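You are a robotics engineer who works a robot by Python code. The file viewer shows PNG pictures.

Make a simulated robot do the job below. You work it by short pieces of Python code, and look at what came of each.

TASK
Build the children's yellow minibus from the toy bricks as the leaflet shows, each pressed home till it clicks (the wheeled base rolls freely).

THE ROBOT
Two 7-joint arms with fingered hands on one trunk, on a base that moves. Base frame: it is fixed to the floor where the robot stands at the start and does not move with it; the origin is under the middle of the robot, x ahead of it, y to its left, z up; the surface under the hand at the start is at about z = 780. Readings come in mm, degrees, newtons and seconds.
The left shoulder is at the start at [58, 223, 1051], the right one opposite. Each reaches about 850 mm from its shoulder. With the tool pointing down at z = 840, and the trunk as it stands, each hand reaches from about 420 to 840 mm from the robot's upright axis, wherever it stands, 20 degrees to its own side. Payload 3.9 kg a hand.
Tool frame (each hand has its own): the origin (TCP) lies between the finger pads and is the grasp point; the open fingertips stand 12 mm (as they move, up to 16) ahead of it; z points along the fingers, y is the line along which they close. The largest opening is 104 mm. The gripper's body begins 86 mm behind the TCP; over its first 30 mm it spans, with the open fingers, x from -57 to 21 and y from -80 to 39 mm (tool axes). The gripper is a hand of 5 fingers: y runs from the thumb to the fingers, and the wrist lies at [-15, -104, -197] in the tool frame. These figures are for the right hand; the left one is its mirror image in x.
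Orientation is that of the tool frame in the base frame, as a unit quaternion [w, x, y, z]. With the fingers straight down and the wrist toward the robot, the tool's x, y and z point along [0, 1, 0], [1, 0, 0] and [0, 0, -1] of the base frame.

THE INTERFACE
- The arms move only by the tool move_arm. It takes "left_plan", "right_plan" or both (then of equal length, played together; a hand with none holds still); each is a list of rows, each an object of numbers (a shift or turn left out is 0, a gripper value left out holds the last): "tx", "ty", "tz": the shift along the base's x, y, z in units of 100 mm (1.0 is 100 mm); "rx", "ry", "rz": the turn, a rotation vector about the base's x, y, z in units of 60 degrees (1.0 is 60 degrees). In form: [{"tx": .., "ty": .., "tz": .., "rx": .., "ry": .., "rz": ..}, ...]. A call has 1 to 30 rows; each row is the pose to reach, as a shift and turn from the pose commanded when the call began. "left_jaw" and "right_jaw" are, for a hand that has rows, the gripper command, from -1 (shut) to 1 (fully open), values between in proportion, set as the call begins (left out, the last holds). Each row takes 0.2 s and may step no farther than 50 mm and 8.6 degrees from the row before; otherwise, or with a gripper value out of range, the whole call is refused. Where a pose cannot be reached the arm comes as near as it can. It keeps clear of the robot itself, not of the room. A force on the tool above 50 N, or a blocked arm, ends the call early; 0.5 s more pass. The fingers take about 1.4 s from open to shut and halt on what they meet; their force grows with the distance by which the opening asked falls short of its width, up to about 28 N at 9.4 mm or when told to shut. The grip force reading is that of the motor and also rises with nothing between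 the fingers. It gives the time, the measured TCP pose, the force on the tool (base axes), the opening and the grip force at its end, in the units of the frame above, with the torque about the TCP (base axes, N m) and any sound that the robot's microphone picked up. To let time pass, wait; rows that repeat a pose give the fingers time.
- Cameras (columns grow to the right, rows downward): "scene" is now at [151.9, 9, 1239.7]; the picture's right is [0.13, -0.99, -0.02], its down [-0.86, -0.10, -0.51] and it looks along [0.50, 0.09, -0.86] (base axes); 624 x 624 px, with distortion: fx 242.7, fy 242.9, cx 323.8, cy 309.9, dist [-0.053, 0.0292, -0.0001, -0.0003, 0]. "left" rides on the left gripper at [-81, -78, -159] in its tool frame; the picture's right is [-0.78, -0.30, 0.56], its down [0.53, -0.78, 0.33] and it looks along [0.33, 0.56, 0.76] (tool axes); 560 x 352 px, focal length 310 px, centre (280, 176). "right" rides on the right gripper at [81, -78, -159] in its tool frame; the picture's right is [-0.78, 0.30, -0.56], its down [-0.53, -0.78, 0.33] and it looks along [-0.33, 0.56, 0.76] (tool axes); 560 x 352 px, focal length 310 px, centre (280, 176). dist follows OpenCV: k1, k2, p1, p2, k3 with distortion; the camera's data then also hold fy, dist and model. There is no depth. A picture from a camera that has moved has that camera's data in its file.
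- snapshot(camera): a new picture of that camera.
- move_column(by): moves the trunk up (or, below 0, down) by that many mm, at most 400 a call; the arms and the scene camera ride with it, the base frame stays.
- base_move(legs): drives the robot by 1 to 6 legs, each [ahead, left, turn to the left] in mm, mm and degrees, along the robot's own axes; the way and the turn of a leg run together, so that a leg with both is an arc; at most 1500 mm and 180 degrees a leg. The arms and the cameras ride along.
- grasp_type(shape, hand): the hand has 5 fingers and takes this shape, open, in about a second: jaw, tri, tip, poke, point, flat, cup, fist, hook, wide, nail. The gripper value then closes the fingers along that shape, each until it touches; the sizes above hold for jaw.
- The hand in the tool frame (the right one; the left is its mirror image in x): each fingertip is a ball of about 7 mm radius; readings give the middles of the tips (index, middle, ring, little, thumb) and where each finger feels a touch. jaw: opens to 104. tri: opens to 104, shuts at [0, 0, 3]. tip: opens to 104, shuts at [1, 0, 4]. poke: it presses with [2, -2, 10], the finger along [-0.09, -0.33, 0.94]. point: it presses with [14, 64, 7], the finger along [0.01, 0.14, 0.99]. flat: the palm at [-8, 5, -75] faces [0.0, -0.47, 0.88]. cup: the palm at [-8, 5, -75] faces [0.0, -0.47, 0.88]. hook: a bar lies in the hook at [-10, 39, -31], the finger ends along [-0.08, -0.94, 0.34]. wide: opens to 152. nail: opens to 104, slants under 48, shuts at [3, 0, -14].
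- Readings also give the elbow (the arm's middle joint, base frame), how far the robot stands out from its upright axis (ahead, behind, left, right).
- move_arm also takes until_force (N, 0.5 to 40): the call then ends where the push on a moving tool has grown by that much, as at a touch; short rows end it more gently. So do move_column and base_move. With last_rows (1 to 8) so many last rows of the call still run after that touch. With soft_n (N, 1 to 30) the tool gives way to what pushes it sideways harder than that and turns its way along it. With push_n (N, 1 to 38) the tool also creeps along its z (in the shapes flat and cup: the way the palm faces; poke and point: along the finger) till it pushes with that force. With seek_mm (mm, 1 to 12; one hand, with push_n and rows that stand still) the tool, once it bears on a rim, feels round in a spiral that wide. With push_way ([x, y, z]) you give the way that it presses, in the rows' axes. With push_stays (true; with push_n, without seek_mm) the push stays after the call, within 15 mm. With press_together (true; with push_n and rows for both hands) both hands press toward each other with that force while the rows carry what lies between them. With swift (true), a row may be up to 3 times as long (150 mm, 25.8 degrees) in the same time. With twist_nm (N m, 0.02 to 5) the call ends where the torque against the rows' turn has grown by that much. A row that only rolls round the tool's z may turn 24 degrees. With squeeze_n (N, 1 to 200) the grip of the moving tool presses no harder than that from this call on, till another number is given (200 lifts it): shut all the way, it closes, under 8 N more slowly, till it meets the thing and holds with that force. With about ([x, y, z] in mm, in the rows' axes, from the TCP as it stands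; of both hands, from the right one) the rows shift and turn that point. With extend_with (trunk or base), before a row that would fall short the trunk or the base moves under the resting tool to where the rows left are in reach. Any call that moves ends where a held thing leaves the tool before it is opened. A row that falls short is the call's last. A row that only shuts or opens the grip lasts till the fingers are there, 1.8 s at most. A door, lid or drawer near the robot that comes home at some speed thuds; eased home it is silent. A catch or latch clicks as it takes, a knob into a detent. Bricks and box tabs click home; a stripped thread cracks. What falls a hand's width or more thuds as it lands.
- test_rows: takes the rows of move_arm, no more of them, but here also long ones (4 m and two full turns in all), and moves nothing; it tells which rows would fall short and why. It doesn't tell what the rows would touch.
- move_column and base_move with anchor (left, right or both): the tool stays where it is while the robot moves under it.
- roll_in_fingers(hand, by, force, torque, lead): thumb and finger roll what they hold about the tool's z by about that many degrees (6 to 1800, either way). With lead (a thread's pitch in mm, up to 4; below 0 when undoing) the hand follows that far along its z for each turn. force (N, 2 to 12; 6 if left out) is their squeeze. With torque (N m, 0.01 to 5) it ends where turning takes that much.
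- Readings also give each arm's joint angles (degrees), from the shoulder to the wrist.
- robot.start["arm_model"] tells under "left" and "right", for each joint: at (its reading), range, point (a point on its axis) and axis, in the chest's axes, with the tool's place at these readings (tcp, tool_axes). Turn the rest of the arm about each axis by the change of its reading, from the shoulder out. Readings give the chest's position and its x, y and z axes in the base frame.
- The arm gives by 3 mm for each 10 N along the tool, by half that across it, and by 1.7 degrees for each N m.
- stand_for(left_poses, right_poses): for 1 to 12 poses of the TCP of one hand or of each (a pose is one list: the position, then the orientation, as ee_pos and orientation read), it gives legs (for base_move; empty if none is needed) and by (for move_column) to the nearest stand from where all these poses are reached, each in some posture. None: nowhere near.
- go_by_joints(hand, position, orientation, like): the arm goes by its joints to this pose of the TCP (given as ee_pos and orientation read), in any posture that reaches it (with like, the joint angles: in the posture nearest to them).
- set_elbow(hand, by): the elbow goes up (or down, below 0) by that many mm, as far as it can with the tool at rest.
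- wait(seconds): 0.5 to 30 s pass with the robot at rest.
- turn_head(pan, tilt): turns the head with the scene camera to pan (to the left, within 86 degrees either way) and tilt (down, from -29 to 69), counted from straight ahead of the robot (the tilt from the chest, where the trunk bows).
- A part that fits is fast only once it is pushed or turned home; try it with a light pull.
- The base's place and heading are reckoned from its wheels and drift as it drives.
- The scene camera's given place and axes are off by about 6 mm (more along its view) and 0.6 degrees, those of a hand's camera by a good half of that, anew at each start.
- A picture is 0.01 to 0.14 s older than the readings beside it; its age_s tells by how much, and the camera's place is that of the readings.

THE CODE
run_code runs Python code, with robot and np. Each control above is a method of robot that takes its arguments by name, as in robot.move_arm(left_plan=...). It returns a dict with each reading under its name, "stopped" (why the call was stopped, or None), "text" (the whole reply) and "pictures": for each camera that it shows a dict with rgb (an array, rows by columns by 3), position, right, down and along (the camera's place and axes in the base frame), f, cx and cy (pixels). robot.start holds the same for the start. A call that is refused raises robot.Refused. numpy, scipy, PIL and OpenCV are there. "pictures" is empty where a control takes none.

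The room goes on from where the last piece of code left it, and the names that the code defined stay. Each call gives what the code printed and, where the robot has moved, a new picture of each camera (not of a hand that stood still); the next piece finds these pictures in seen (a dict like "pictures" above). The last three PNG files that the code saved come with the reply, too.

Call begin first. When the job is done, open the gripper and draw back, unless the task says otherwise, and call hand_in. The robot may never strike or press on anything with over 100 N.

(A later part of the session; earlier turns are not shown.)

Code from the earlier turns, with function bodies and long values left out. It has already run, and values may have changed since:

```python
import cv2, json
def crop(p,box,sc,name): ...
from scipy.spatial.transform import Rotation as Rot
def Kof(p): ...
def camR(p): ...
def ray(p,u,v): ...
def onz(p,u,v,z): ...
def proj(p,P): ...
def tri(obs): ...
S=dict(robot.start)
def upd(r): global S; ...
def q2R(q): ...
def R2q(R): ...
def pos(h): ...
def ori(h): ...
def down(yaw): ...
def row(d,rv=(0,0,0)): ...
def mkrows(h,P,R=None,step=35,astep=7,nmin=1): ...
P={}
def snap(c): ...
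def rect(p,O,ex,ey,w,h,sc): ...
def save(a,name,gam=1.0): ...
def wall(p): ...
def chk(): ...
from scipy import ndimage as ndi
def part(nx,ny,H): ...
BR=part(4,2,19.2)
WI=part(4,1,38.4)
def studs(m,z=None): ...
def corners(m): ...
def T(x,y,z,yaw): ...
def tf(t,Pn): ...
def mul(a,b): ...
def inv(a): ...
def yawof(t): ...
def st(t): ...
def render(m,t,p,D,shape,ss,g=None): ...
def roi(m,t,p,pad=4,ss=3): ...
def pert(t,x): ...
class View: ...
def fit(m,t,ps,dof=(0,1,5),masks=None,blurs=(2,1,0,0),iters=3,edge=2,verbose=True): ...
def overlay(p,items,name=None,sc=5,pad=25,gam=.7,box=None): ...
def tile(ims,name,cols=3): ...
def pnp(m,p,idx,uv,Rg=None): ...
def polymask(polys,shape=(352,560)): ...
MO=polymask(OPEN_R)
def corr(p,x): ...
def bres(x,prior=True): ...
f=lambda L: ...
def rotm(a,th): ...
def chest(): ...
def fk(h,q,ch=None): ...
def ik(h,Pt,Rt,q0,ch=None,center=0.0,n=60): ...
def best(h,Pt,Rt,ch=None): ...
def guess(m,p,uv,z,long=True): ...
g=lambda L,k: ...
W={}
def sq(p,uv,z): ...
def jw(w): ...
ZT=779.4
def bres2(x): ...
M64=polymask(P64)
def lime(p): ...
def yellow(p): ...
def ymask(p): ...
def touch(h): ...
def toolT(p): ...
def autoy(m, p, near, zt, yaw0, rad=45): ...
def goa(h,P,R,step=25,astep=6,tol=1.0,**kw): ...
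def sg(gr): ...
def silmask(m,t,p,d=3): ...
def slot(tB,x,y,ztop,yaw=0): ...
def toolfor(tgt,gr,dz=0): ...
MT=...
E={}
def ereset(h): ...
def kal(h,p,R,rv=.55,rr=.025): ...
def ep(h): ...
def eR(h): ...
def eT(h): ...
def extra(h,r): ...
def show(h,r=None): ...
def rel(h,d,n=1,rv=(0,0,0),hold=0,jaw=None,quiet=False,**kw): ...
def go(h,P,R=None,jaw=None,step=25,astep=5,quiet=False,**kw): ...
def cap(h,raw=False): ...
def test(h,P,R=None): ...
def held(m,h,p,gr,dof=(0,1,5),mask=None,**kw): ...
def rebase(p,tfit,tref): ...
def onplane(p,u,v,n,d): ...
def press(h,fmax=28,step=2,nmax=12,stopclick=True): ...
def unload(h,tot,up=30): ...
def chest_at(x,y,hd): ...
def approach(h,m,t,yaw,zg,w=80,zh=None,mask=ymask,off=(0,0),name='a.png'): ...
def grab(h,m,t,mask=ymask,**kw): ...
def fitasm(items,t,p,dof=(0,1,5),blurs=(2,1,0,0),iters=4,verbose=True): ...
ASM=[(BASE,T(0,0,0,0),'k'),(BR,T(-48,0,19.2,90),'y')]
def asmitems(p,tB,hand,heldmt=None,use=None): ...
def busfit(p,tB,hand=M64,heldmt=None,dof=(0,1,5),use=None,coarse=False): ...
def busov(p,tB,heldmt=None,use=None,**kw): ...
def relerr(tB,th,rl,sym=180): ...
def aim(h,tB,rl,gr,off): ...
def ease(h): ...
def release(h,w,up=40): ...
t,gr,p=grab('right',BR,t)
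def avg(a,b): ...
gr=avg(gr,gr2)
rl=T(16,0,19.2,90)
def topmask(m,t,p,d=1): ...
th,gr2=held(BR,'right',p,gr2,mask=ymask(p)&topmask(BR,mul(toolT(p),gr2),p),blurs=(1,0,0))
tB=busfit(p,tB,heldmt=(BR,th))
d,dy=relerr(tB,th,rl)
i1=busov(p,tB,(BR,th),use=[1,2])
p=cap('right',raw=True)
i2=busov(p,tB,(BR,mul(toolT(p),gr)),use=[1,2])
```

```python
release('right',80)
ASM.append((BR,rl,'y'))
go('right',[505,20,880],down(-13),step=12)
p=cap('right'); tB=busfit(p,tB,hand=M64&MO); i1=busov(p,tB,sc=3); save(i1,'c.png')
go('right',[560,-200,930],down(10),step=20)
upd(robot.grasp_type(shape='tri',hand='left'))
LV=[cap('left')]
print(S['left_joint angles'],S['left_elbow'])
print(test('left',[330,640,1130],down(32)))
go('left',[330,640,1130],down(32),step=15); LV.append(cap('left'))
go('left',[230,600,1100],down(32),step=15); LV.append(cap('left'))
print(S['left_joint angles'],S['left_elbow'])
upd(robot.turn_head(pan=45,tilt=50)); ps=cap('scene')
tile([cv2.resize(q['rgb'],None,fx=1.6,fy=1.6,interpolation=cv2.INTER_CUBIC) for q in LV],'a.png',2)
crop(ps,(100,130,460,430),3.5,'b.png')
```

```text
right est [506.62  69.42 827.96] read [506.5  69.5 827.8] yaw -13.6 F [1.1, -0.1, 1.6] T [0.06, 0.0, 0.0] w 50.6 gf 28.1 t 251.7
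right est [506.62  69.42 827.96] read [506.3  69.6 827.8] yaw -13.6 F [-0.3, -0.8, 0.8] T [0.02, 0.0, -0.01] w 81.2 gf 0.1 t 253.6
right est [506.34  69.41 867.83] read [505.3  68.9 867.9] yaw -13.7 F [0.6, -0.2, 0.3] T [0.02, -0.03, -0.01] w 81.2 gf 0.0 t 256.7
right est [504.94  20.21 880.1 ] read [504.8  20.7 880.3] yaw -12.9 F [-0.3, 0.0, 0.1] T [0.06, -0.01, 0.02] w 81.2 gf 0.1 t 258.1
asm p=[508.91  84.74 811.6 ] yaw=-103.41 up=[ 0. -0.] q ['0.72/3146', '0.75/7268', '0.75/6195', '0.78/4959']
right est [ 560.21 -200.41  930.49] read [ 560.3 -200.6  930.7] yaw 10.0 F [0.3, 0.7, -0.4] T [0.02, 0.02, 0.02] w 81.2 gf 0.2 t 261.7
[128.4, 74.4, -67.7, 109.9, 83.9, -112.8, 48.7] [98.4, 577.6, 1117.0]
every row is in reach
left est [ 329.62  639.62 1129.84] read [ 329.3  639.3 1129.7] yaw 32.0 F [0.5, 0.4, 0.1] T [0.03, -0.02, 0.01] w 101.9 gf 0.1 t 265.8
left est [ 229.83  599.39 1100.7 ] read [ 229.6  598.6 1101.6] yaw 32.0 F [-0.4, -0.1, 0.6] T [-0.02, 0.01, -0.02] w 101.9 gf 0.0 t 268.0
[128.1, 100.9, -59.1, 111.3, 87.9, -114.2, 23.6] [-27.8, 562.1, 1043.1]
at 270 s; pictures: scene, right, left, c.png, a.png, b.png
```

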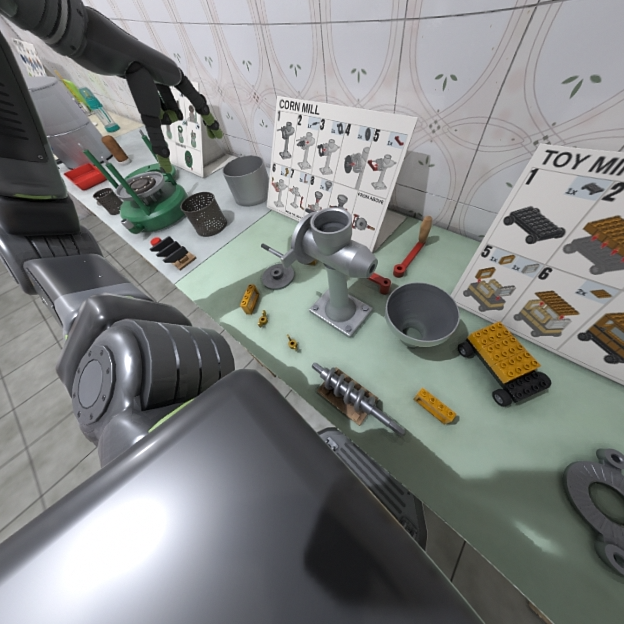

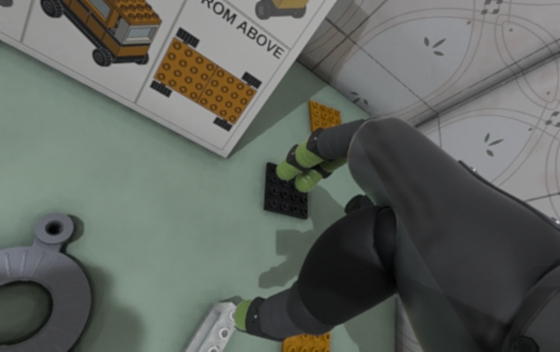

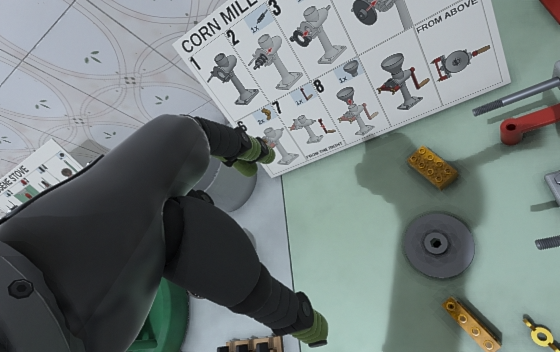

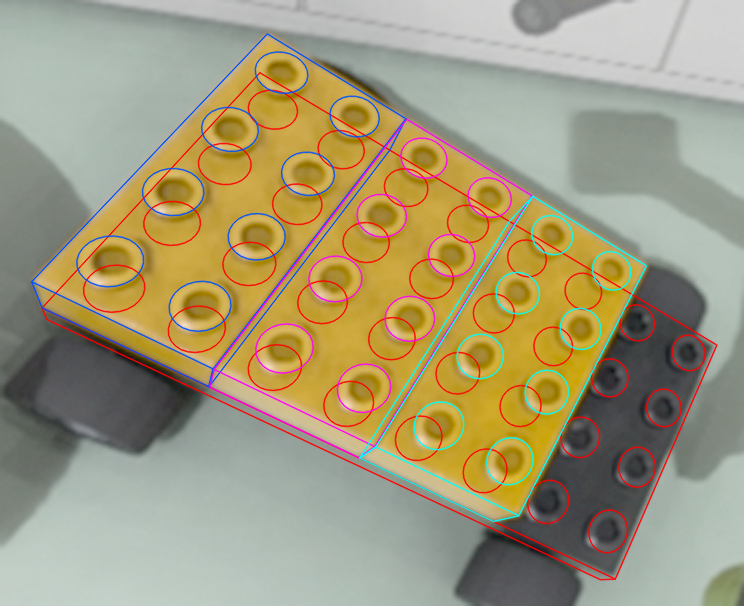

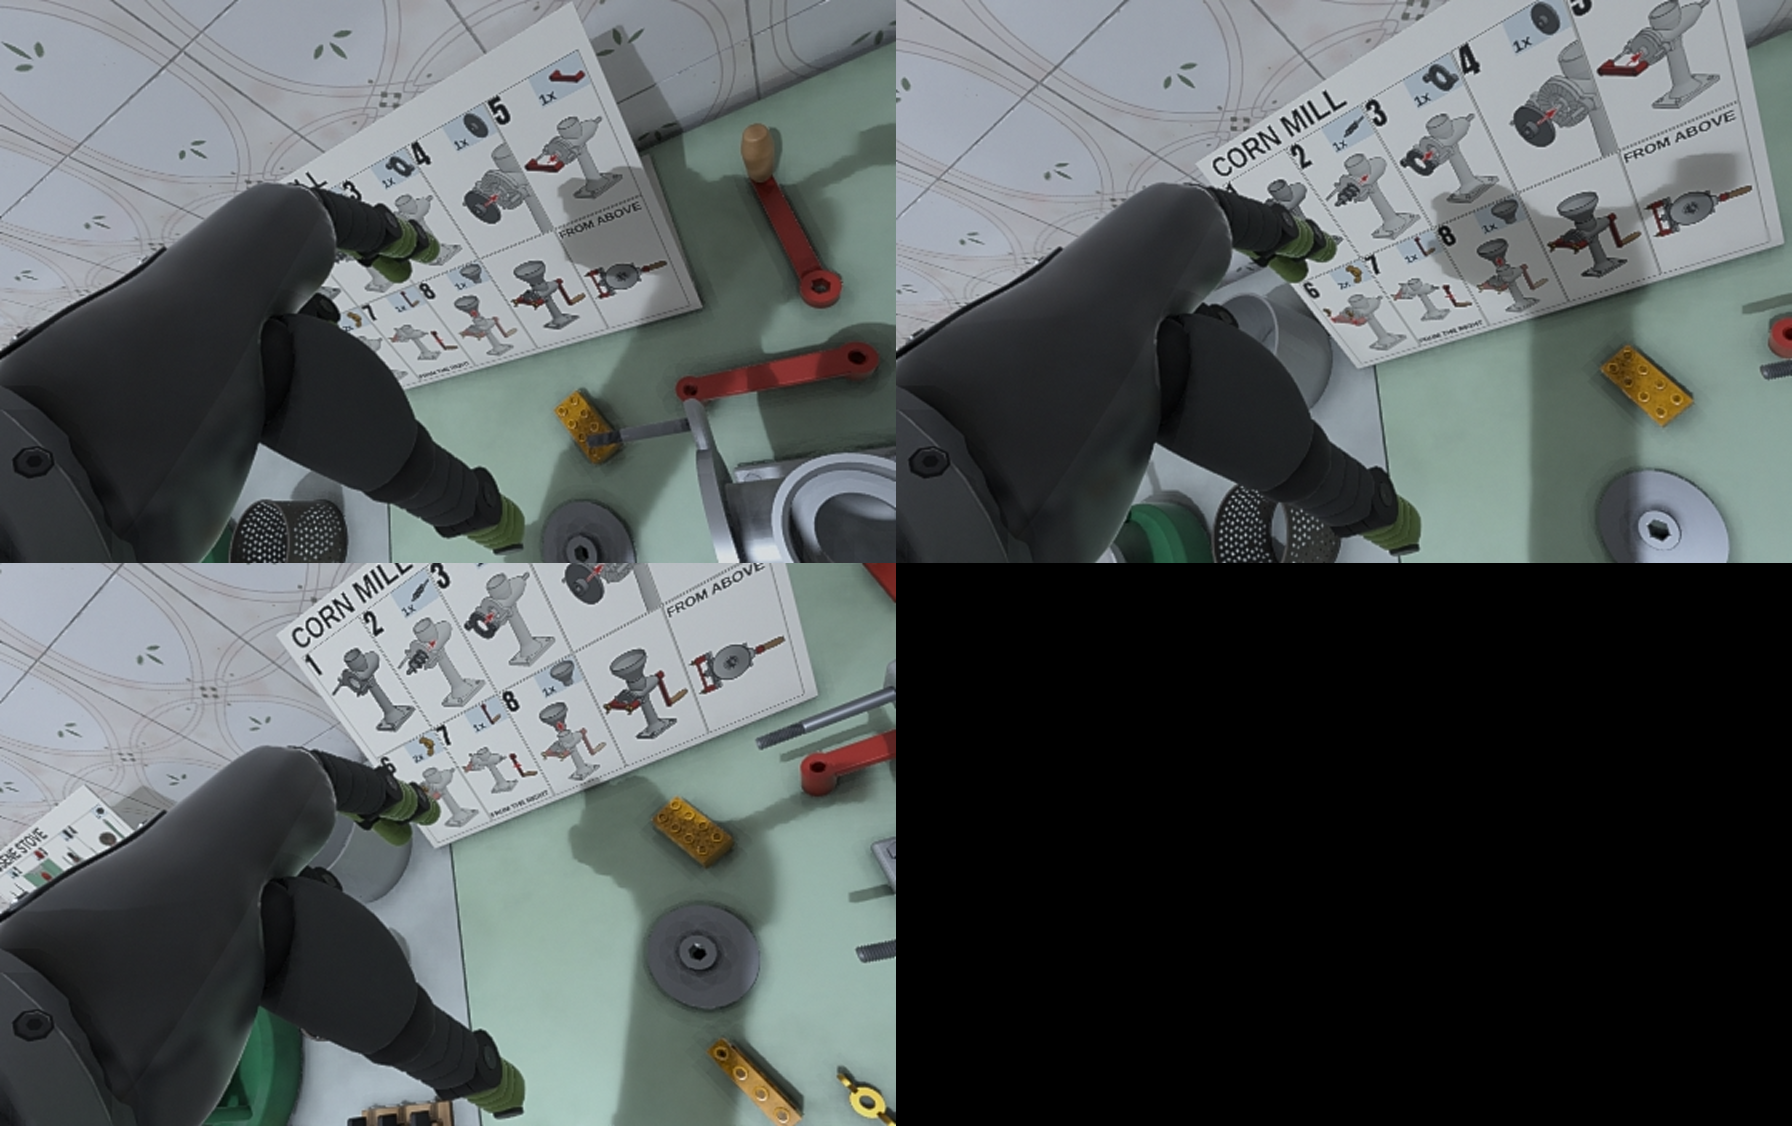

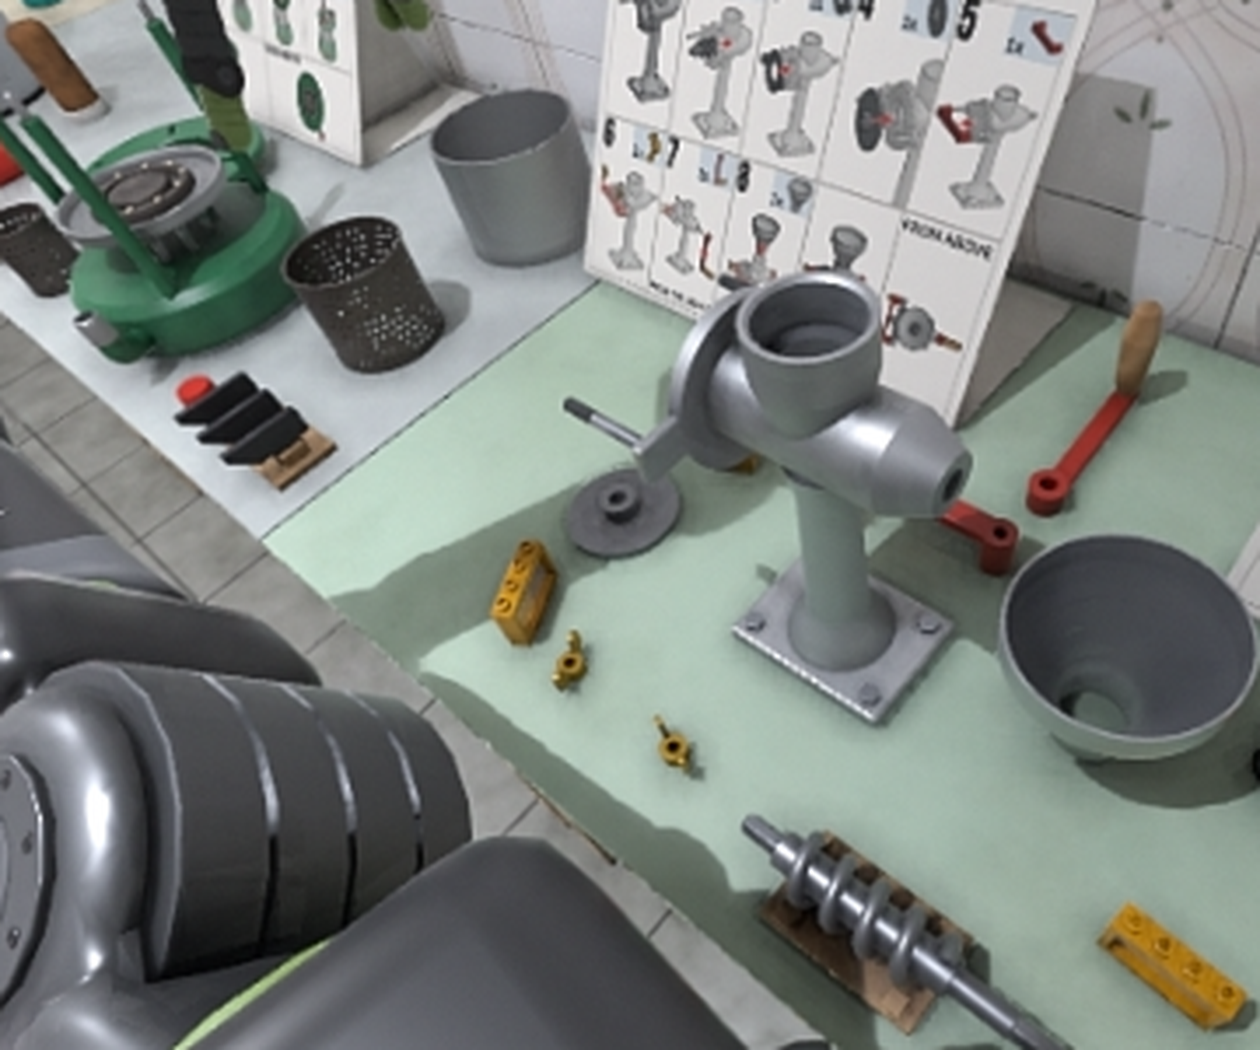

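```python
h1=lambda u,v,k:((u-896*(k==1))/1.6-.5,(v-563*(k==2))/1.6-.5)
sb=lambda u,v:(100+u/3.5-.5,130+v/3.5-.5)
print('far bolt tip',tri([(LV[0],*h1(588,441,0)),(LV[1],*h1(1762,372,1)),(LV[2],*h1(757,743,2))]))
print('near bolt tip',tri([(LV[2],*h1(858,955,2)),(ps,*sb(567,403))]))
print('far bolt root',tri([(LV[0],*h1(690,425,0)),(P['l1'],0,0)])[0] if 0 else '')
print('mill top',tri([(LV[0],*h1(862,520,0)),(ps,*sb(808,318))]))
print('leaflet BR',tri([(LV[0],*h1(702,308,0)),(LV[1],*h1(1783,244,1)),(LV[2],*h1(817,695,2))]))
print('leaflet BL',tri([(LV[1],*h1(1360,367,1)),(LV[2],*h1(436,848,2))]))
print('leaflet TL',tri([(LV[1],*h1(1195,163,1)),(LV[2],*h1(277,631,2))]))
print('disc',onz(LV[2],*h1(700,955,2),790),'wingnut',onz(LV[2],*h1(868,1100,2),790), 'lever end',onz(LV[2],*h1(818,768,2),800))
print('sieve',onz(ps,*sb(350,260),860),onz(ps,*sb(385,340),780),'black things',onz(ps,*sb(290,455),785))
t=guess(BR,LV[1],[h1(1622,360,1),h1(1669,405,1)],ZT+23.7); t=(t[0]-[0,0,4.5],t[1])
for q in LV: q['mask']=None
tq=[fit(BR,t,q,masks=[ymask(q)],blurs=(3,2,1,0,0)) for q in LV[1:]]; W['b4']=tq[0]
t=guess(WI,LV[2],[h1(722,1053,2),h1(782,1115,2)],ZT+42.9); t=(t[0]-[0,0,4.5],t[1])
W['w3']=fit(WI,t,LV[2],masks=[ymask(LV[2])])
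tile([overlay(LV[1],[(BR,tq[0])],sc=5,pad=10),overlay(LV[2],[(BR,tq[1]),(WI,W['w3'])],sc=4,pad=10)],'a.png')
for n,t,dy in (('b4',W['b4'],0),('b4',W['b4'],90),('b4',W['b4'],-90),('w3',W['w3'],90),('w3',W['w3'],-90),('w3',W['w3'],0)):
    for yw in (yawof(t)+dy,yawof(t)+dy+180):
        yw=(yw+180)%360-180
        if -80<yw<150:
            q,e,mg,el=best('left',t[0]*[1,1,0]+[0,0,800],down(yw)); print(n,'yaw %.0f'%yw,q.round(),'err %.1f margin %.0f'%(e,mg),el.round())
```

```text
far bolt tip (array([370.09, 505.17, 970.61]), [np.float64(1.035910458655869), np.float64(0.8573114021857798), np.float64(1.5312069645201267)])
near bolt tip (array([251.89, 469.81, 967.55]), [np.float64(5.631610732228335), np.float64(2.2304967532241124)])
far bolt root 
mill top (array([ 348.87,  378.49, 1019.66]), [np.float64(9.126702277125792), np.float64(3.805805381872441)])
leaflet BR (array([514.37, 470.32, 786.98]), [np.float64(1.0148843275963917), np.float64(0.5561021205513446), np.float64(1.1139035336704959)])
leaflet BL (array([391.78, 874.87, 775.86]), [np.float64(0.6631810663794109), np.float64(0.6314814689944462)])
leaflet TL (array([ 527.22,  907.92, 1049.49]), [np.float64(0.5521907939925554), np.float64(0.519885766155255)])
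disc [277.39 562.28 790.  ] wingnut [189.13 459.08 790.  ] lever end [436.31 474.62 800.  ]
sieve [194.48 917.09 860.  ] [184.97 915.41 780.  ] black things [ 66.88 808.71 785.  ]
fit p=[390.62 569.22 798.6 ] yaw=-134.49 up=[ 0. -0.] q ['0.59']
fit p=[387.84 570.29 798.6 ] yaw=-134.31 up=[ 0. -0.] q ['0.43']
fit p=[187.59 523.52 817.8 ] yaw=-132.85 up=[ 0. -0.] q ['0.45']
b4 yaw 46 [ 61.  93. -64. 122.  48. -65.  75.] err 0.0 margin 22 [  19.  578. 1059.]
b4 yaw -44 [ 32.  88. -31.  91. 121. -63. -65.] err 0.0 margin 43 [  36.  581. 1041.]
b4 yaw 136 [ 61. -17.  49.  99. -86. -98.  54.] err 0.0 margin 6 [351. 232. 867.]
b4 yaw 136 [ 61. -17.  49.  99. -86. -98.  54.] err 0.0 margin 6 [351. 232. 867.]
b4 yaw -44 [ 32.  88. -31.  91. 121. -63. -65.] err 0.0 margin 43 [  36.  581. 1041.]
w3 yaw -43 [  96.  126. -100.  119.  122.  -64.  -75.] err 0.0 margin 21 [-151.  488. 1061.]
w3 yaw 137 [ 46. -19.  55. 139. -77. -98.  25.] err 0.0 margin 4 [295. 208. 809.]
w3 yaw 137 [ 46. -19.  55. 139. -77. -98.  25.] err 0.0 margin 4 [295. 208. 809.]
w3 yaw -43 [  96.  126. -100.  119.  122.  -64.  -75.] err 0.0 margin 21 [-151.  488. 1061.]
w3 yaw 47 [-36.  26.  64. 144.  46. -89.  27.] err 31.2 margin 0 [-143.  370.  844.]
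at 270 s; pictures: a.png
```

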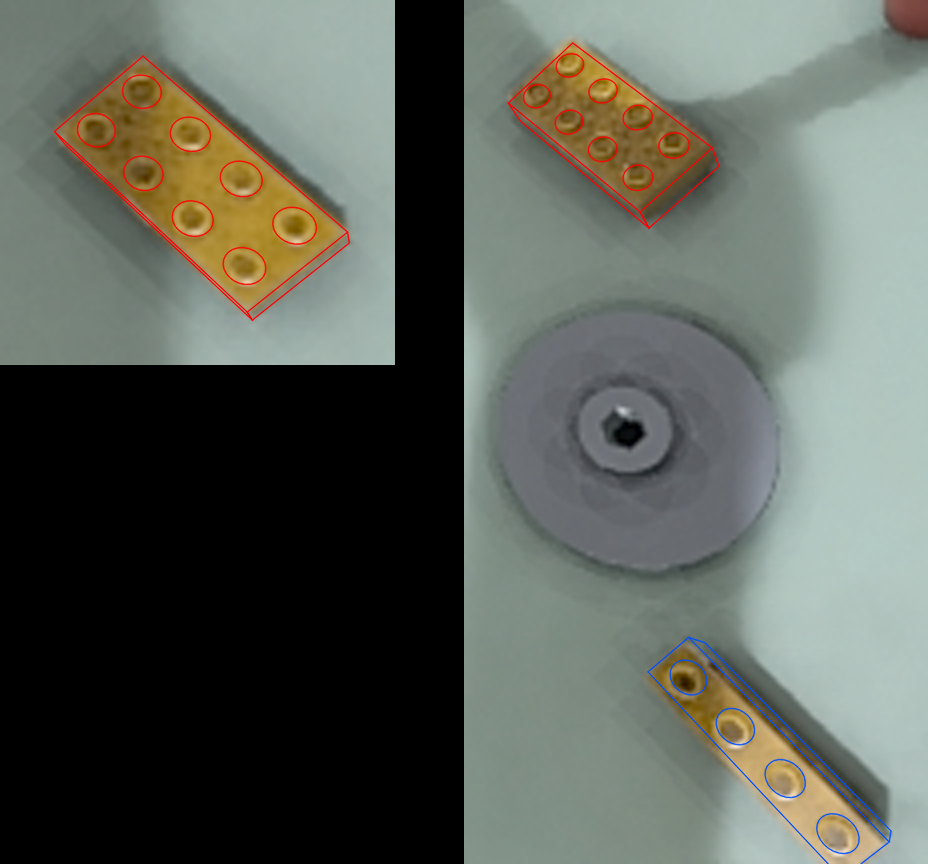

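```python
nose=tri([(ps,*sb(955,478)),(P['s0'],161,260)]); print(nose)
OB=[(nose[0],20),(np.array([340,375,1010.]),40),(np.array([352,330,970.]),35),(np.array([325,425,970.]),65),(np.array([370,505,970.]),5),(np.array([252,470,968.]),5),(np.array([268,415,968.]),10),(np.array([390,445,968.]),10),(np.array([424,227,860.]),65)]
def segd(a,b,p):
    u=np.clip((p-a)@(b-a)/((b-a)@(b-a)),0,1); return np.linalg.norm(a+u*(b-a)-p)
def clear(h,q,ch=None):
    p_,R_,pts,ax=fk(h,q,ch); cam=p_+R_@MT[h][0]
    segs=[(pts[1],pts[3],65),(pts[3],pts[5],60),(pts[5],pts[6],45),(pts[6],p_+R_@[0,-15,-70],45),(cam,cam+.1,35)]
    return [int(min(segd(a,b,o)-r-ro for o,ro in OB)) for a,b,r in segs]
def simpath(h,wps,q=None,center=.3):
    q=np.array(S[h+'_joint angles'] if q is None else q,float); P0=ep(h); R0_=eR(h)
    for Pt,yw in wps:
        Pt=np.array(Pt,float); R1=down(yw); rv=(R1*R0_.inv()).as_rotvec(); cl=[]
        for u in np.linspace(0,1,9)[1:]:
            q,e,mg,el=ik(h,P0+(Pt-P0)*u,Rot.from_rotvec(rv*u)*R0_,q,center=center,n=20); cl.append(clear(h,q))
        print(Pt,yw,q.round(),'err %.1f mg %.0f'%(e,mg),'elbow',el.round(),'clear',np.min(cl,0)); P0,R0_=Pt,R1
simpath('left',[([300,660,1100],-44),([310,660,860],-44),([390,569,830],-44),([390,569,795],-44),([310,660,860],-44),([310,660,1130],-44),([450,300,1130],-44),([540,0,1100],-60),([570,-60,795],-60)])
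```

```text
(array([377.54, 316.63, 951.49]), [np.float64(0.7674962636318379), np.float64(0.762558532866592)])
[ 300.  660. 1100.] -44 [   9.  108.   21.   60.  134. -106.  -67.] err 0.0 mg 9 elbow [  34.  564. 1159.] clear [162 239 255 175 225]
[310. 660. 860.] -44 [-14.  78.  39.  78. 111. -92. -71.] err 0.0 mg 23 elbow [  5. 570. 994.] clear [145 167 191 130 160]
[390. 569. 830.] -44 [ 10.  79.   5.  92. 110. -76. -57.] err 0.0 mg 39 elbow [ 34. 575. 994.] clear [136  99  76  49  49]
[390. 569. 795.] -44 [ 10.  75.   5.  91. 106. -75. -59.] err 0.0 mg 40 elbow [ 35. 570. 970.] clear [133  90  76  52  47]
[310. 660. 860.] -44 [-13.  77.  39.  78. 111. -93. -71.] err 0.0 mg 22 elbow [  6. 569. 993.] clear [137 101  89  74  62]
[ 310.  660. 1130.] -44 [  -2.  111.   34.   53.  134. -110.  -67.] err 0.0 mg 5 elbow [  57.  560. 1176.] clear [150 172 199 130 171]
[ 450.  300. 1130.] -44 [-26. 125.  71. 102. 131. -73.  -8.] err 0.0 mg 22 elbow [ 148.  535. 1216.] clear [138 180 194 117 206]
[ 540.    0. 1100.] -60 [-46. 147.  87.  88. 122. -59.   4.] err 179.4 mg 0 elbow [ 276.  465. 1218.] clear [ 95 130 201 154 222]
[570. -60. 795.] -60 [-66. 147.  71.  99.  76. -35.  31.] err 288.6 mg 0 elbow [ 318.  475. 1121.] clear [17  4 98 91 88]
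at 270 s; pictures: none, as the robot has not moved
```

```python
def lchk(): print('  q',S['left_joint angles'],'elbow',S['left_elbow'],'clear',clear('left',S['left_joint angles']))
rel('left',[0,0,0],hold=2,jaw=jw(60),quiet=True)
print(test('left',[300,650,1050],down(-44)))
go('left',[280,640,1080],down(0),step=15); lchk()
go('left',[300,650,1030],down(-44),step=15); lchk()
print(test('left',[310,650,870],down(-44)))
go('left',[315,650,870],down(-44),step=12); lchk()
p=cap('left'); t=fit(BR,W['b4'],p,masks=[ymask(p)],blurs=(4,3,2,1,0,0)); overlay(p,[(BR,t)],'a.png',sc=2.5,box=(0,0,560,352))
```

```text
every row is in reach
left est [ 279.78  640.83 1080.61] read [ 279.6  641.5 1081.1] yaw -0.0 F [0.1, -0.1, -0.3] T [0.01, -0.02, 0.03] w 59.7 gf 0.1 t 273.0
  q [123.3, 96.8, -65.7, 91.9, 99.4, -102.7, -13.0] elbow [-5.0, 570.2, 1053.2] clear [162, 219, 259, 177, 225]
left est [ 299.86  648.78 1029.86] read [ 299.8  648.2 1029.8] yaw -43.8 F [-0.7, -0.3, 0.3] T [0.01, 0.0, -0.04] w 59.7 gf 0.1 t 275.3
  q [115.6, 90.1, -71.8, 73.6, 116.9, -108.2, -58.8] elbow [29.5, 575.5, 1067.7] clear [150, 199, 252, 161, 240]
every row is in reach
left est [315.66 650.12 868.75] read [316.1 650.2 867.9] yaw -44.1 F [-0.1, 0.8, 0.0] T [0.01, -0.03, 0.0] w 59.7 gf 0.1 t 278.5
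  q [98.9, 96.8, -87.6, 80.6, 125.3, -81.5, -74.6] elbow [-5.3, 571.4, 1059.2] clear [161, 179, 184, 124, 154]
fit p=[392.48 564.06 798.6 ] yaw=-134.61 up=[ 0. -0.] q ['0.88']
at 278 s; pictures: scene, left, a.png
```

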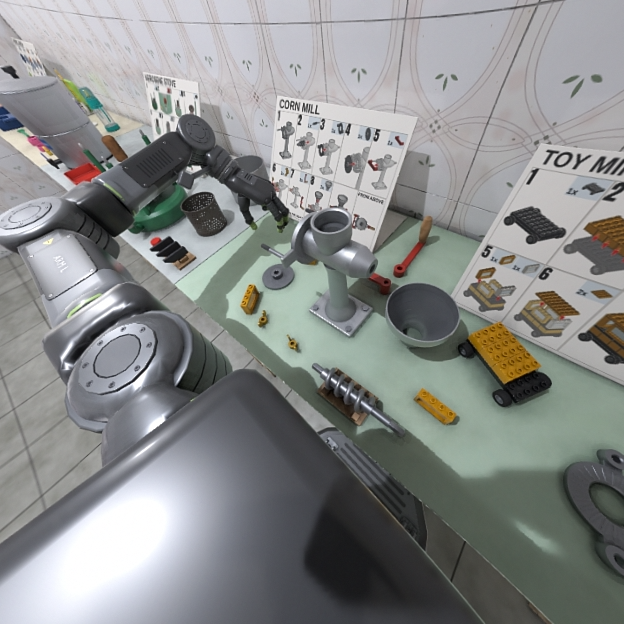

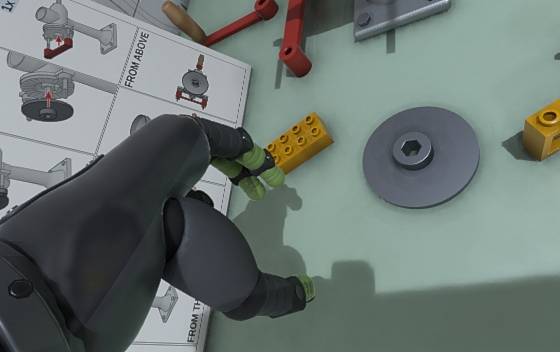

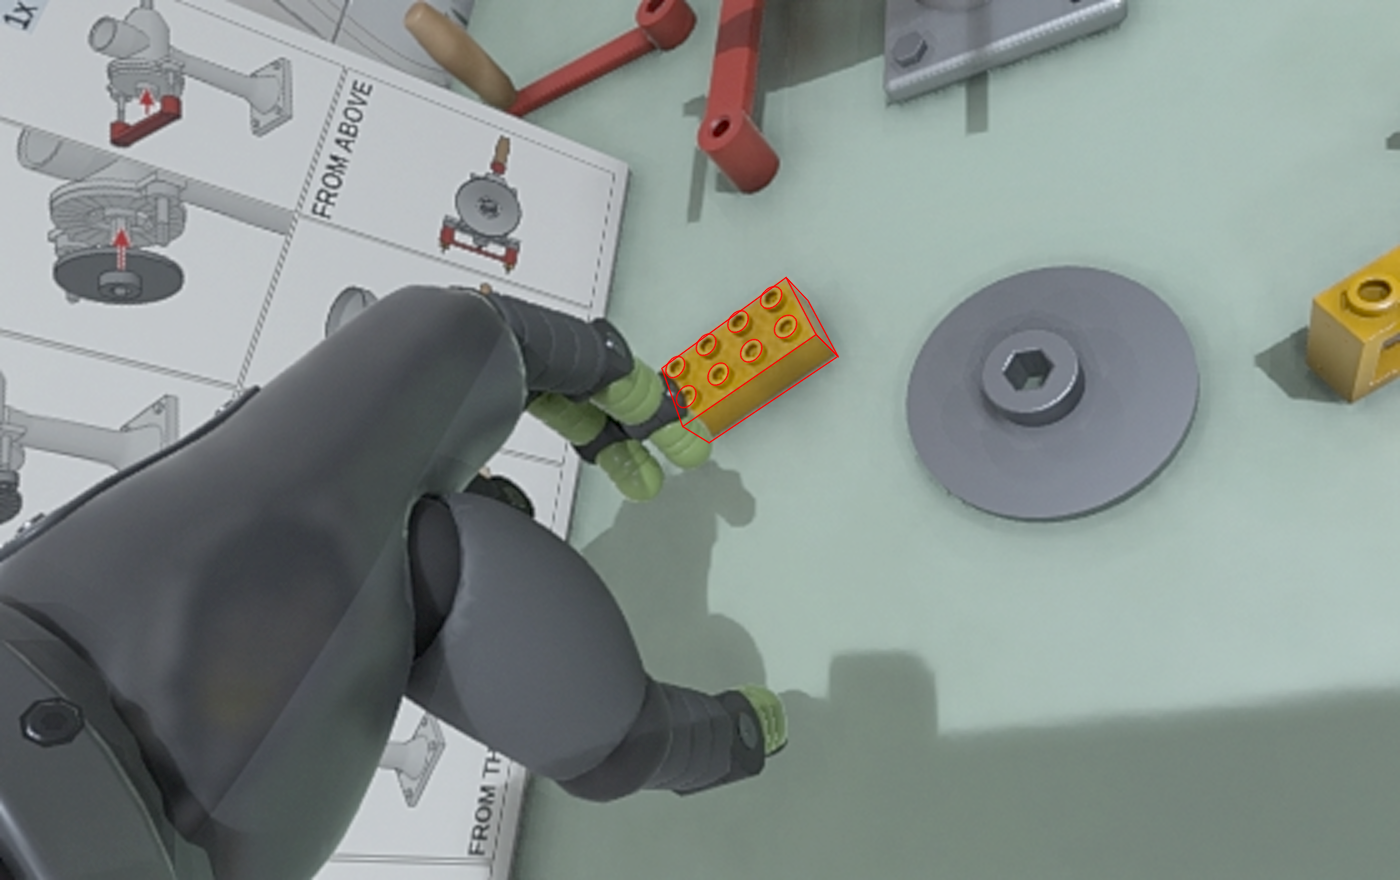

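```python
LC=[(LV[1],tq[0]),(LV[2],tq[1]),(p,t)]
go('left',[350,610,835],down(-44.5),step=8,until_force=4); lchk()
p=cap('left'); t=fit(BR,t,p,masks=[ymask(p)]); LC.append((p,t))
t,ok=approach('left',BR,t,yawof(t)+90,795,w=60); lchk()
```

```text
left est [350.07 609.93 835.67] read [350.2 609.8 836.9] yaw -44.4 F [-0.1, 0.2, 0.5] T [0.05, 0.04, 0.0] w 59.7 gf 0.0 t 281.4
  q [95.5, 94.7, -90.3, 87.8, 125.0, -70.8, -70.7] elbow [7.1, 575.1, 1053.5] clear [157, 142, 129, 87, 101]
fit p=[392.46 563.1  798.6 ] yaw=-134.92 up=[ 0. -0.] q ['0.82']
left est [392.15 562.89 826.78] read [391.3 562.3 825.9] yaw -45.0 F [0.9, -0.4, -1.0] T [0.0, 0.01, -0.01] w 59.7 gf 0.0 t 285.4
fit p=[392.   563.38 798.6 ] yaw=-134.49 up=[ 0. -0.] q ['0.70']
left est [392.09 563.52 795.23] read [392.4 564.  796. ] yaw -44.5 F [0.6, 0.1, 0.3] T [0.03, -0.03, 0.01] w 59.7 gf 0.1 t 288.7
fit p=[391.2  563.68 798.6 ] yaw=-134.54 up=[ 0. -0.] q ['0.65']
in tool: p=[-0.79 -0.9  -3.2 ] xaxis=[-1.  0. -0.] up=[ 0.03 -0.06]
  q [90.0, 89.0, -91.4, 92.2, 123.3, -60.1, -65.9] elbow [39.4, 581.0, 1053.1] clear [143, 87, 74, 64, 45]
at 289 s; pictures: scene, left, a.png
```

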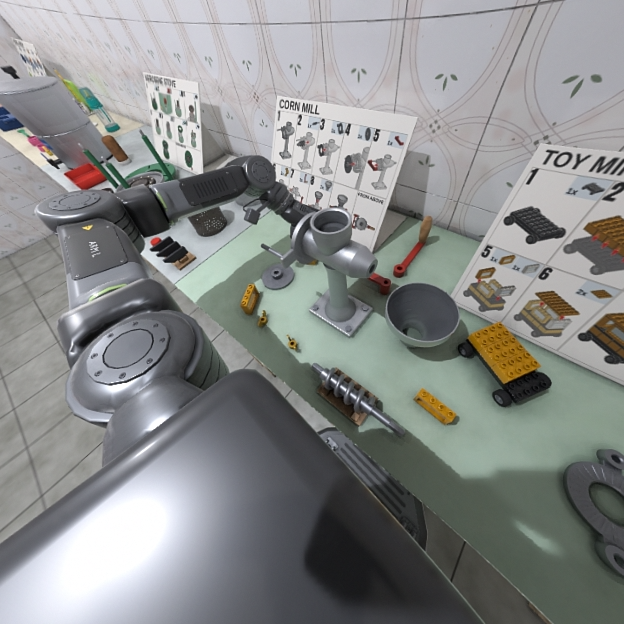

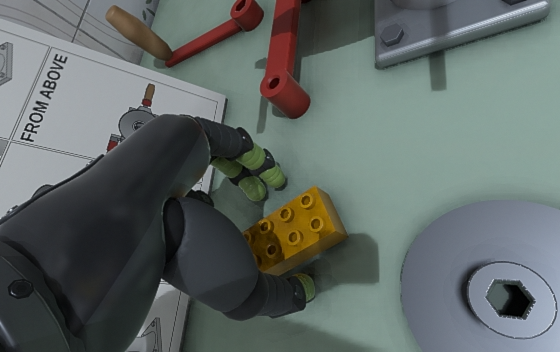

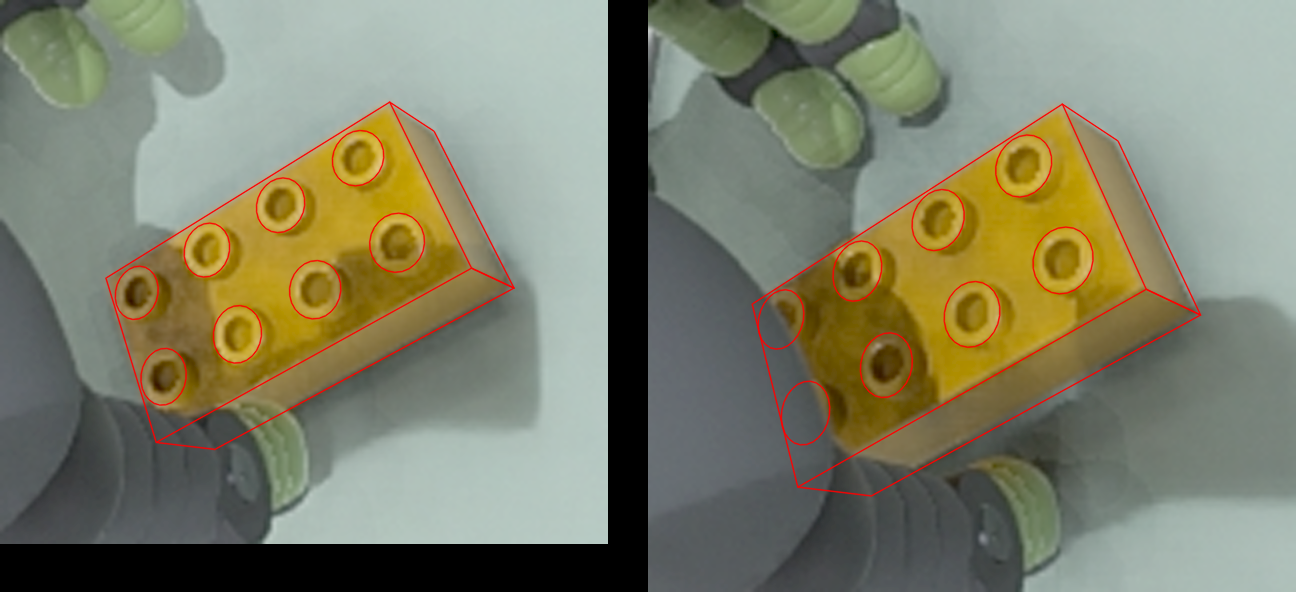

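```python
LC.append((cap('left'),t))
t,grL,p=grab('left',BR,t)
rel('left',[-3,3,40],n=8)
go('left',[315,650,860],down(-44),step=10); lchk()
go('left',[320,630,1100],down(-40),step=15); lchk()
print(test('left',[470,250,1130],down(-40)))
print(test('left',[550,-20,1100],down(-50)))
for Pt,yw in (([570,-60,795],-60),([570,-60,795],-44),([560,-150,795],-44),([470,0,795],-44),([590,-120,795],-75)):
    q,e,mg,el=best('left',Pt,down(yw)); print(Pt,yw,q.round(),'err %.1f margin %.0f'%(e,mg),el.round(),clear('left',q))
```

```text
left est [392.39 563.61 795.4 ] read [392.5 564.5 796. ] yaw -44.5 F [-0.1, -0.2, 0.5] T [0.02, 0.02, -0.02] w 22.1 gf 28.1 t 291.2
      ['left_touch: [[-8.6, 14.1, 4.2], [8.7, 14.5, 4.2], -, -, [-0.1, -16.7, 2.6]]']
[[-10.1, 18.0, 3.8], [9.3, 18.8, 4.2], [24.7, -6.8, -63.2], [35.7, -9.0, -68.5], [-0.4, -22.4, 2.6]]
in tool: p=[-1.48  2.84 -3.2 ] xaxis=[-1.   -0.03 -0.  ] up=[ 0.03 -0.06]
left est [389.33 566.66 835.47] read [389.1 566.8 835.7] yaw -44.6 F [0.0, -1.2, -0.2] T [0.03, 0.0, -0.01] w 22.0 gf 27.9 t 293.3
      ['left_touch: [[-9.4, 14.0, 3.9], [8.4, 14.2, 3.8], -, -, [0.2, -18.0, 3.5]]']
left est [314.68 649.92 859.68] read [314.2 649.8 859.2] yaw -44.0 F [1.0, -0.1, 0.3] T [0.0, -0.02, -0.01] w 21.8 gf 28.0 t 296.2
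      ['left_touch: [[-8.1, 14.2, 4.6], [9.8, 13.7, 3.2], -, -, [0.1, -18.1, 3.0]]']
  q [92.4, 97.1, -83.7, 80.9, 126.7, -79.3, -76.3] elbow [-8.8, 569.0, 1063.0] clear [162, 178, 183, 125, 152]
left est [ 319.45  630.14 1101.43] read [ 319.2  630.2 1102.1] yaw -40.0 F [-0.3, -0.2, -0.8] T [0.02, 0.02, -0.03] w 20.3 gf 28.3 t 300.3
      ['left_touch: [[-10.7, 12.8, 3.7], [8.8, 14.6, 4.0], -, -, [0.6, -16.8, 3.1]]']
  q [113.3, 81.3, -56.1, 70.0, 110.9, -115.4, -47.1] elbow [73.1, 582.5, 1089.5] clear [138, 179, 281, 185, 269]
every row is in reach
every row is in reach
[570, -60, 795] -60 [ 81.   0. -80.  81.  67. -60.   7.] err 0.0 margin 23 [390. 305. 965.] [-69, -58, 144, 155, 178]
[570, -60, 795] -44 [ 82.  -0. -83.  86.  55. -63.  31.] err 0.0 margin 23 [392. 303. 968.] [-66, -54, 146, 154, 207]
[560, -150, 795] -44 [ 84. -15. -86.  73.  53. -62.  35.] err 0.0 margin 8 [396. 219. 980.] [-6, -1, 219, 232, 292]
[470, 0, 795] -44 [ 81.  14. -86. 115.  48. -70.  46.] err 0.0 margin 29 [367. 383. 963.] [-74, -73, 78, 78, 157]
[590, -120, 795] -75 [ 83. -14. -80.  58.  82. -59. -21.] err 0.0 margin 9 [397. 228. 980.] [-6, -2, 205, 220, 214]
at 300 s; pictures: scene, left
```

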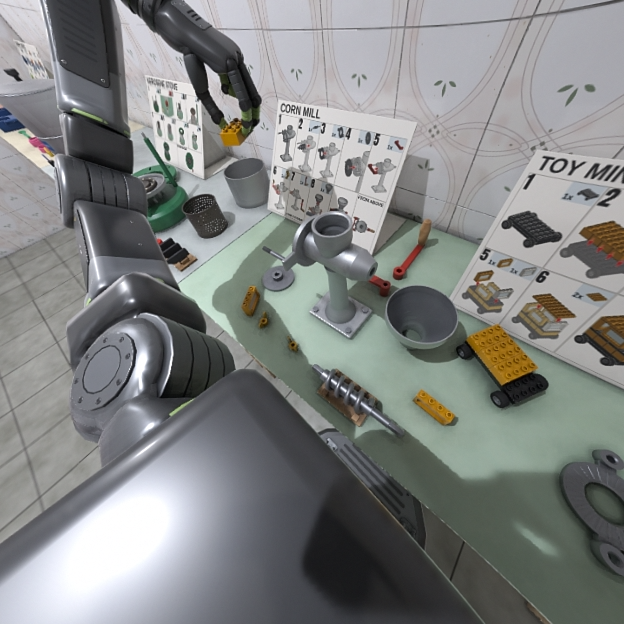

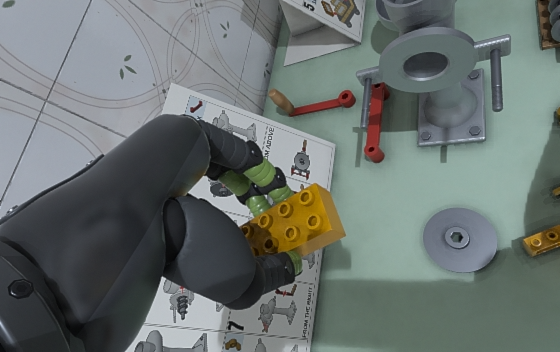

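```python
upd(robot.turn_head(pan=0,tilt=55))
go('right',[520,-330,950],down(10),step=20)
r=upd(robot.move_column(by=190)); ereset('left'); ereset('right'); show('left',r); show('right'); print(S['chest position'],S['chest axes'],S['stands out'])
for Pt,yw in (([570,-60,795],-60),([570,-60,795],-44),([560,-150,795],-44),([590,-120,795],-75)):
    q,e,mg,el=best('left',Pt,down(yw)); print(Pt,yw,q.round(),'err %.1f margin %.0f'%(e,mg),el.round(),clear('left',q))
for Pt,yw in (([570,-60,795],40),([500,40,828],-13),([500,30,870],77),([853,-245,790],34),([700,-245,790],28),([682,-398,790],9),([455,-459,805],-30)):
    q,e,mg,el=best('right',Pt,down(yw)); print(Pt,yw,q.round(),'err %.1f margin %.0f'%(e,mg),el.round())
```

```text
right est [ 520.17 -330.17  949.94] read [ 520.3 -330.3  949.9] yaw 9.9 F [0.0, 0.4, -0.6] T [-0.02, 0.01, 0.01] w 81.2 gf 0.2 t 304.3
left est [ 319.8  630.6 1290.4] read [ 319.8  630.6 1290.4] yaw -39.8 F [0.8, 0.1, -1.3] T [0.03, 0.01, 0.02] w 20.5 gf 28.2 t 307.3
      ['left_touch: [[-8.2, 13.6, 4.5], [8.1, 13.9, 3.7], -, -, [0.1, -18.2, 3.4]]']
right est [ 520.2 -329.5 1139.7] read [ 520.2 -329.5 1139.7] yaw 9.8 F [0.1, 0.6, -0.3] T [0.01, 0.01, 0.02] w 81.2 gf 0.0 t 307.3
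[47.0, 17.9, 1257.2] [[0.9768, 0.2143, -0.0015], [-0.2143, 0.9768, -0.0004], [0.0014, 0.0007, 1.0]] [430.0, 317.0, 684.0, 613.0]
[570, -60, 795] -60 [  55.  -10.  -80.   45. -111.   41.  156.] err 0.0 margin 13 [ 309.  228. 1075.] [52, 57, 144, 155, 178]
[570, -60, 795] -44 [ 51.  -8. -78.  53.  45. -43.   6.] err 0.0 margin 15 [ 298.  234. 1059.] [41, 46, 146, 154, 207]
[560, -150, 795] -44 [ 52. -23. -82.  34.  45. -38.   8.] err 27.2 margin 0 [ 296.  152. 1079.] [115, 117, 203, 215, 275]
[590, -120, 795] -75 [ 55. -20. -67.  19.  76. -48. -57.] err 94.0 margin 3 [ 310.  172. 1091.] [103, 82, 140, 150, 147]
[570, -60, 795] 40 [ 38.  46. -66.  95.  38. -42.  26.] err 0.0 margin 49 [ 329. -376. 1073.]
[500, 40, 828] -13 [ 11.   2. -36. 103. -24. -91.  57.] err 0.0 margin 24 [ 208. -174.  939.]
[500, 30, 870] 77 [ 47.  42. -68. 103.  65. -52. -11.] err 0.0 margin 41 [ 364. -349. 1088.]
[853, -245, 790] 34 [ 64.  18. -16.   2.  56. -47. -63.] err 107.3 margin 0 [ 436. -222. 1138.]
[700, -245, 790] 28 [ 31.  39. -28.  60.  60. -46. -22.] err 0.0 margin 58 [ 321. -355. 1046.]
[682, -398, 790] 9 [ 22.  38.   4.  56.  48. -51. -25.] err 0.0 margin 54 [ 288. -363. 1027.]
[455, -459, 805] -30 [ 14.  92. -71. 106.   6. -38. 120.] err 0.0 margin 38 [ 211. -509. 1252.]
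at 307 s; pictures: scene, right, left
```

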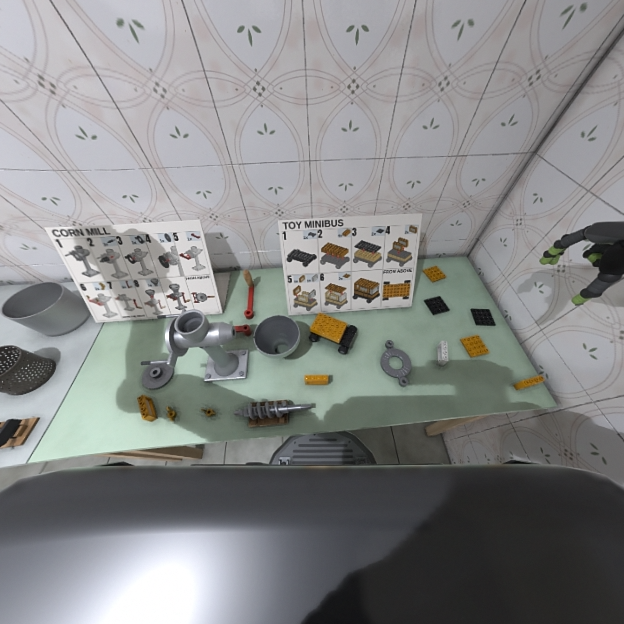

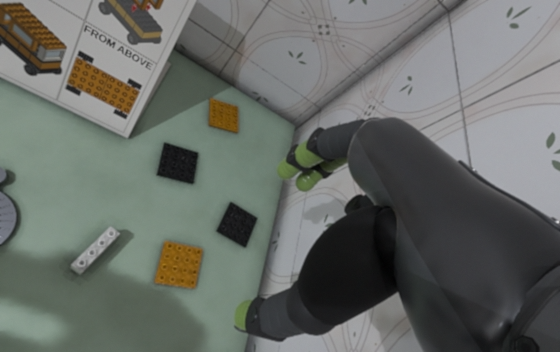

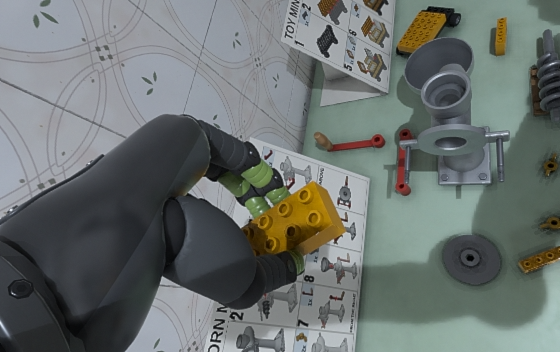

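```python
for Pt,yw in (([400,-10,795],-44),([400,-10,795],-60),([380,-40,795],-60),([560,-40,795],-44),([360,-180,795],-60)):
    q,e,mg,el=best('left',Pt,down(yw)); print(Pt,yw,q.round(),'err %.1f margin %.0f'%(e,mg),el.round(),clear('left',q))
    q,e,mg,el=best('right',Pt,down(yw+90)); print('     R',q.round(),'err %.1f margin %.0f'%(e,mg),el.round())
go('right',[480,-400,1100],down(10),step=20); chk()
print(test('left',[450,300,1200],down(-44)))
go('left',[450,300,1220],down(-44)); lchk()
print(test('left',[420,0,1050],down(-55)))
go('left',[430,60,1130],down(-55)); lchk()
print(test('left',[400,-10,795],down(-55)))
```

```text
[400, -10, 795] -44 [ 32.  14. -76. 100.  20. -60.  24.] err 0.0 margin 37 [195. 342. 986.] [25, 30, 97, 97, 192]
     R [ 22.  46. -68. 120.  12. -55.  43.] err 0.0 margin 24 [ 273. -388. 1037.]
[400, -10, 795] -60 [ 36.  15. -76.  97.  36. -55.   3.] err 0.0 margin 38 [209. 350. 998.] [10, 15, 85, 85, 165]
     R [ 17.  42. -66. 121.   1. -67.  58.] err 0.0 margin 23 [ 258. -372. 1015.]
[380, -40, 795] -60 [ 34.  11. -78.  98.  31. -57.   7.] err 0.0 margin 34 [206. 329. 988.] [23, 28, 116, 116, 199]
     R [ 13.  47. -65. 126.  -1. -64.  59.] err 0.0 margin 18 [ 240. -400. 1030.]
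[560, -40, 795] -44 [ 50.  -4. -77.  60.  43. -45.   8.] err 0.0 margin 19 [ 291.  259. 1049.] [22, 27, 127, 133, 187]
     R [ 38.  44. -66.  95.  42. -42.  19.] err 0.0 margin 49 [ 333. -368. 1069.]
[360, -180, 795] -60 [ 32. -11. -84.  80.  22. -58.  15.] err 0.0 margin 12 [221. 204. 989.] [82, 87, 241, 249, 327]
     R [  3.  75. -65. 129. -10. -42.  75.] err 0.0 margin 15 [ 213. -492. 1157.]
right est [ 479.83 -401.04 1099.59] read [ 479.7 -401.8 1099.3] yaw 9.9 F [0.4, -0.4, -0.5] T [0.01, 0.03, -0.03] w 81.2 gf 0.0 t 309.0
  elbow [86.0, -511.8, 1317.3] wall 129
every row is in reach
left est [ 450.67  300.42 1219.17] read [ 450.8  300.5 1219. ] yaw -44.1 F [-0.5, 1.1, -0.2] T [-0.04, -0.01, -0.03] w 20.4 gf 27.8 t 313.2
      ['left_touch: [[-9.1, 13.5, 4.7], [7.5, 14.7, 4.1], -, -, [-0.5, -17.9, 3.1]]']
  q [86.0, 54.6, -54.4, 107.3, 99.4, -84.8, -2.0] elbow [181.7, 542.1, 1255.1] clear [210, 217, 285, 218, 302]
every row is in reach
left est [ 430.52   60.52 1130.52] read [ 430.7   60.7 1130.7] yaw -54.8 F [-0.4, 0.2, -0.2] T [0.04, -0.02, 0.0] w 21.4 gf 27.5 t 316.1
      ['left_touch: [[-9.1, 14.5, 4.1], [9.4, 13.0, 3.2], -, -, [-0.8, -17.9, 3.4]]']
  q [83.6, 25.8, -69.3, 117.7, 78.1, -74.5, 23.7] elbow [308.6, 431.4, 1232.0] clear [127, 132, 289, 265, 334]
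every row is in reach
at 316 s; pictures: scene, right, left
```

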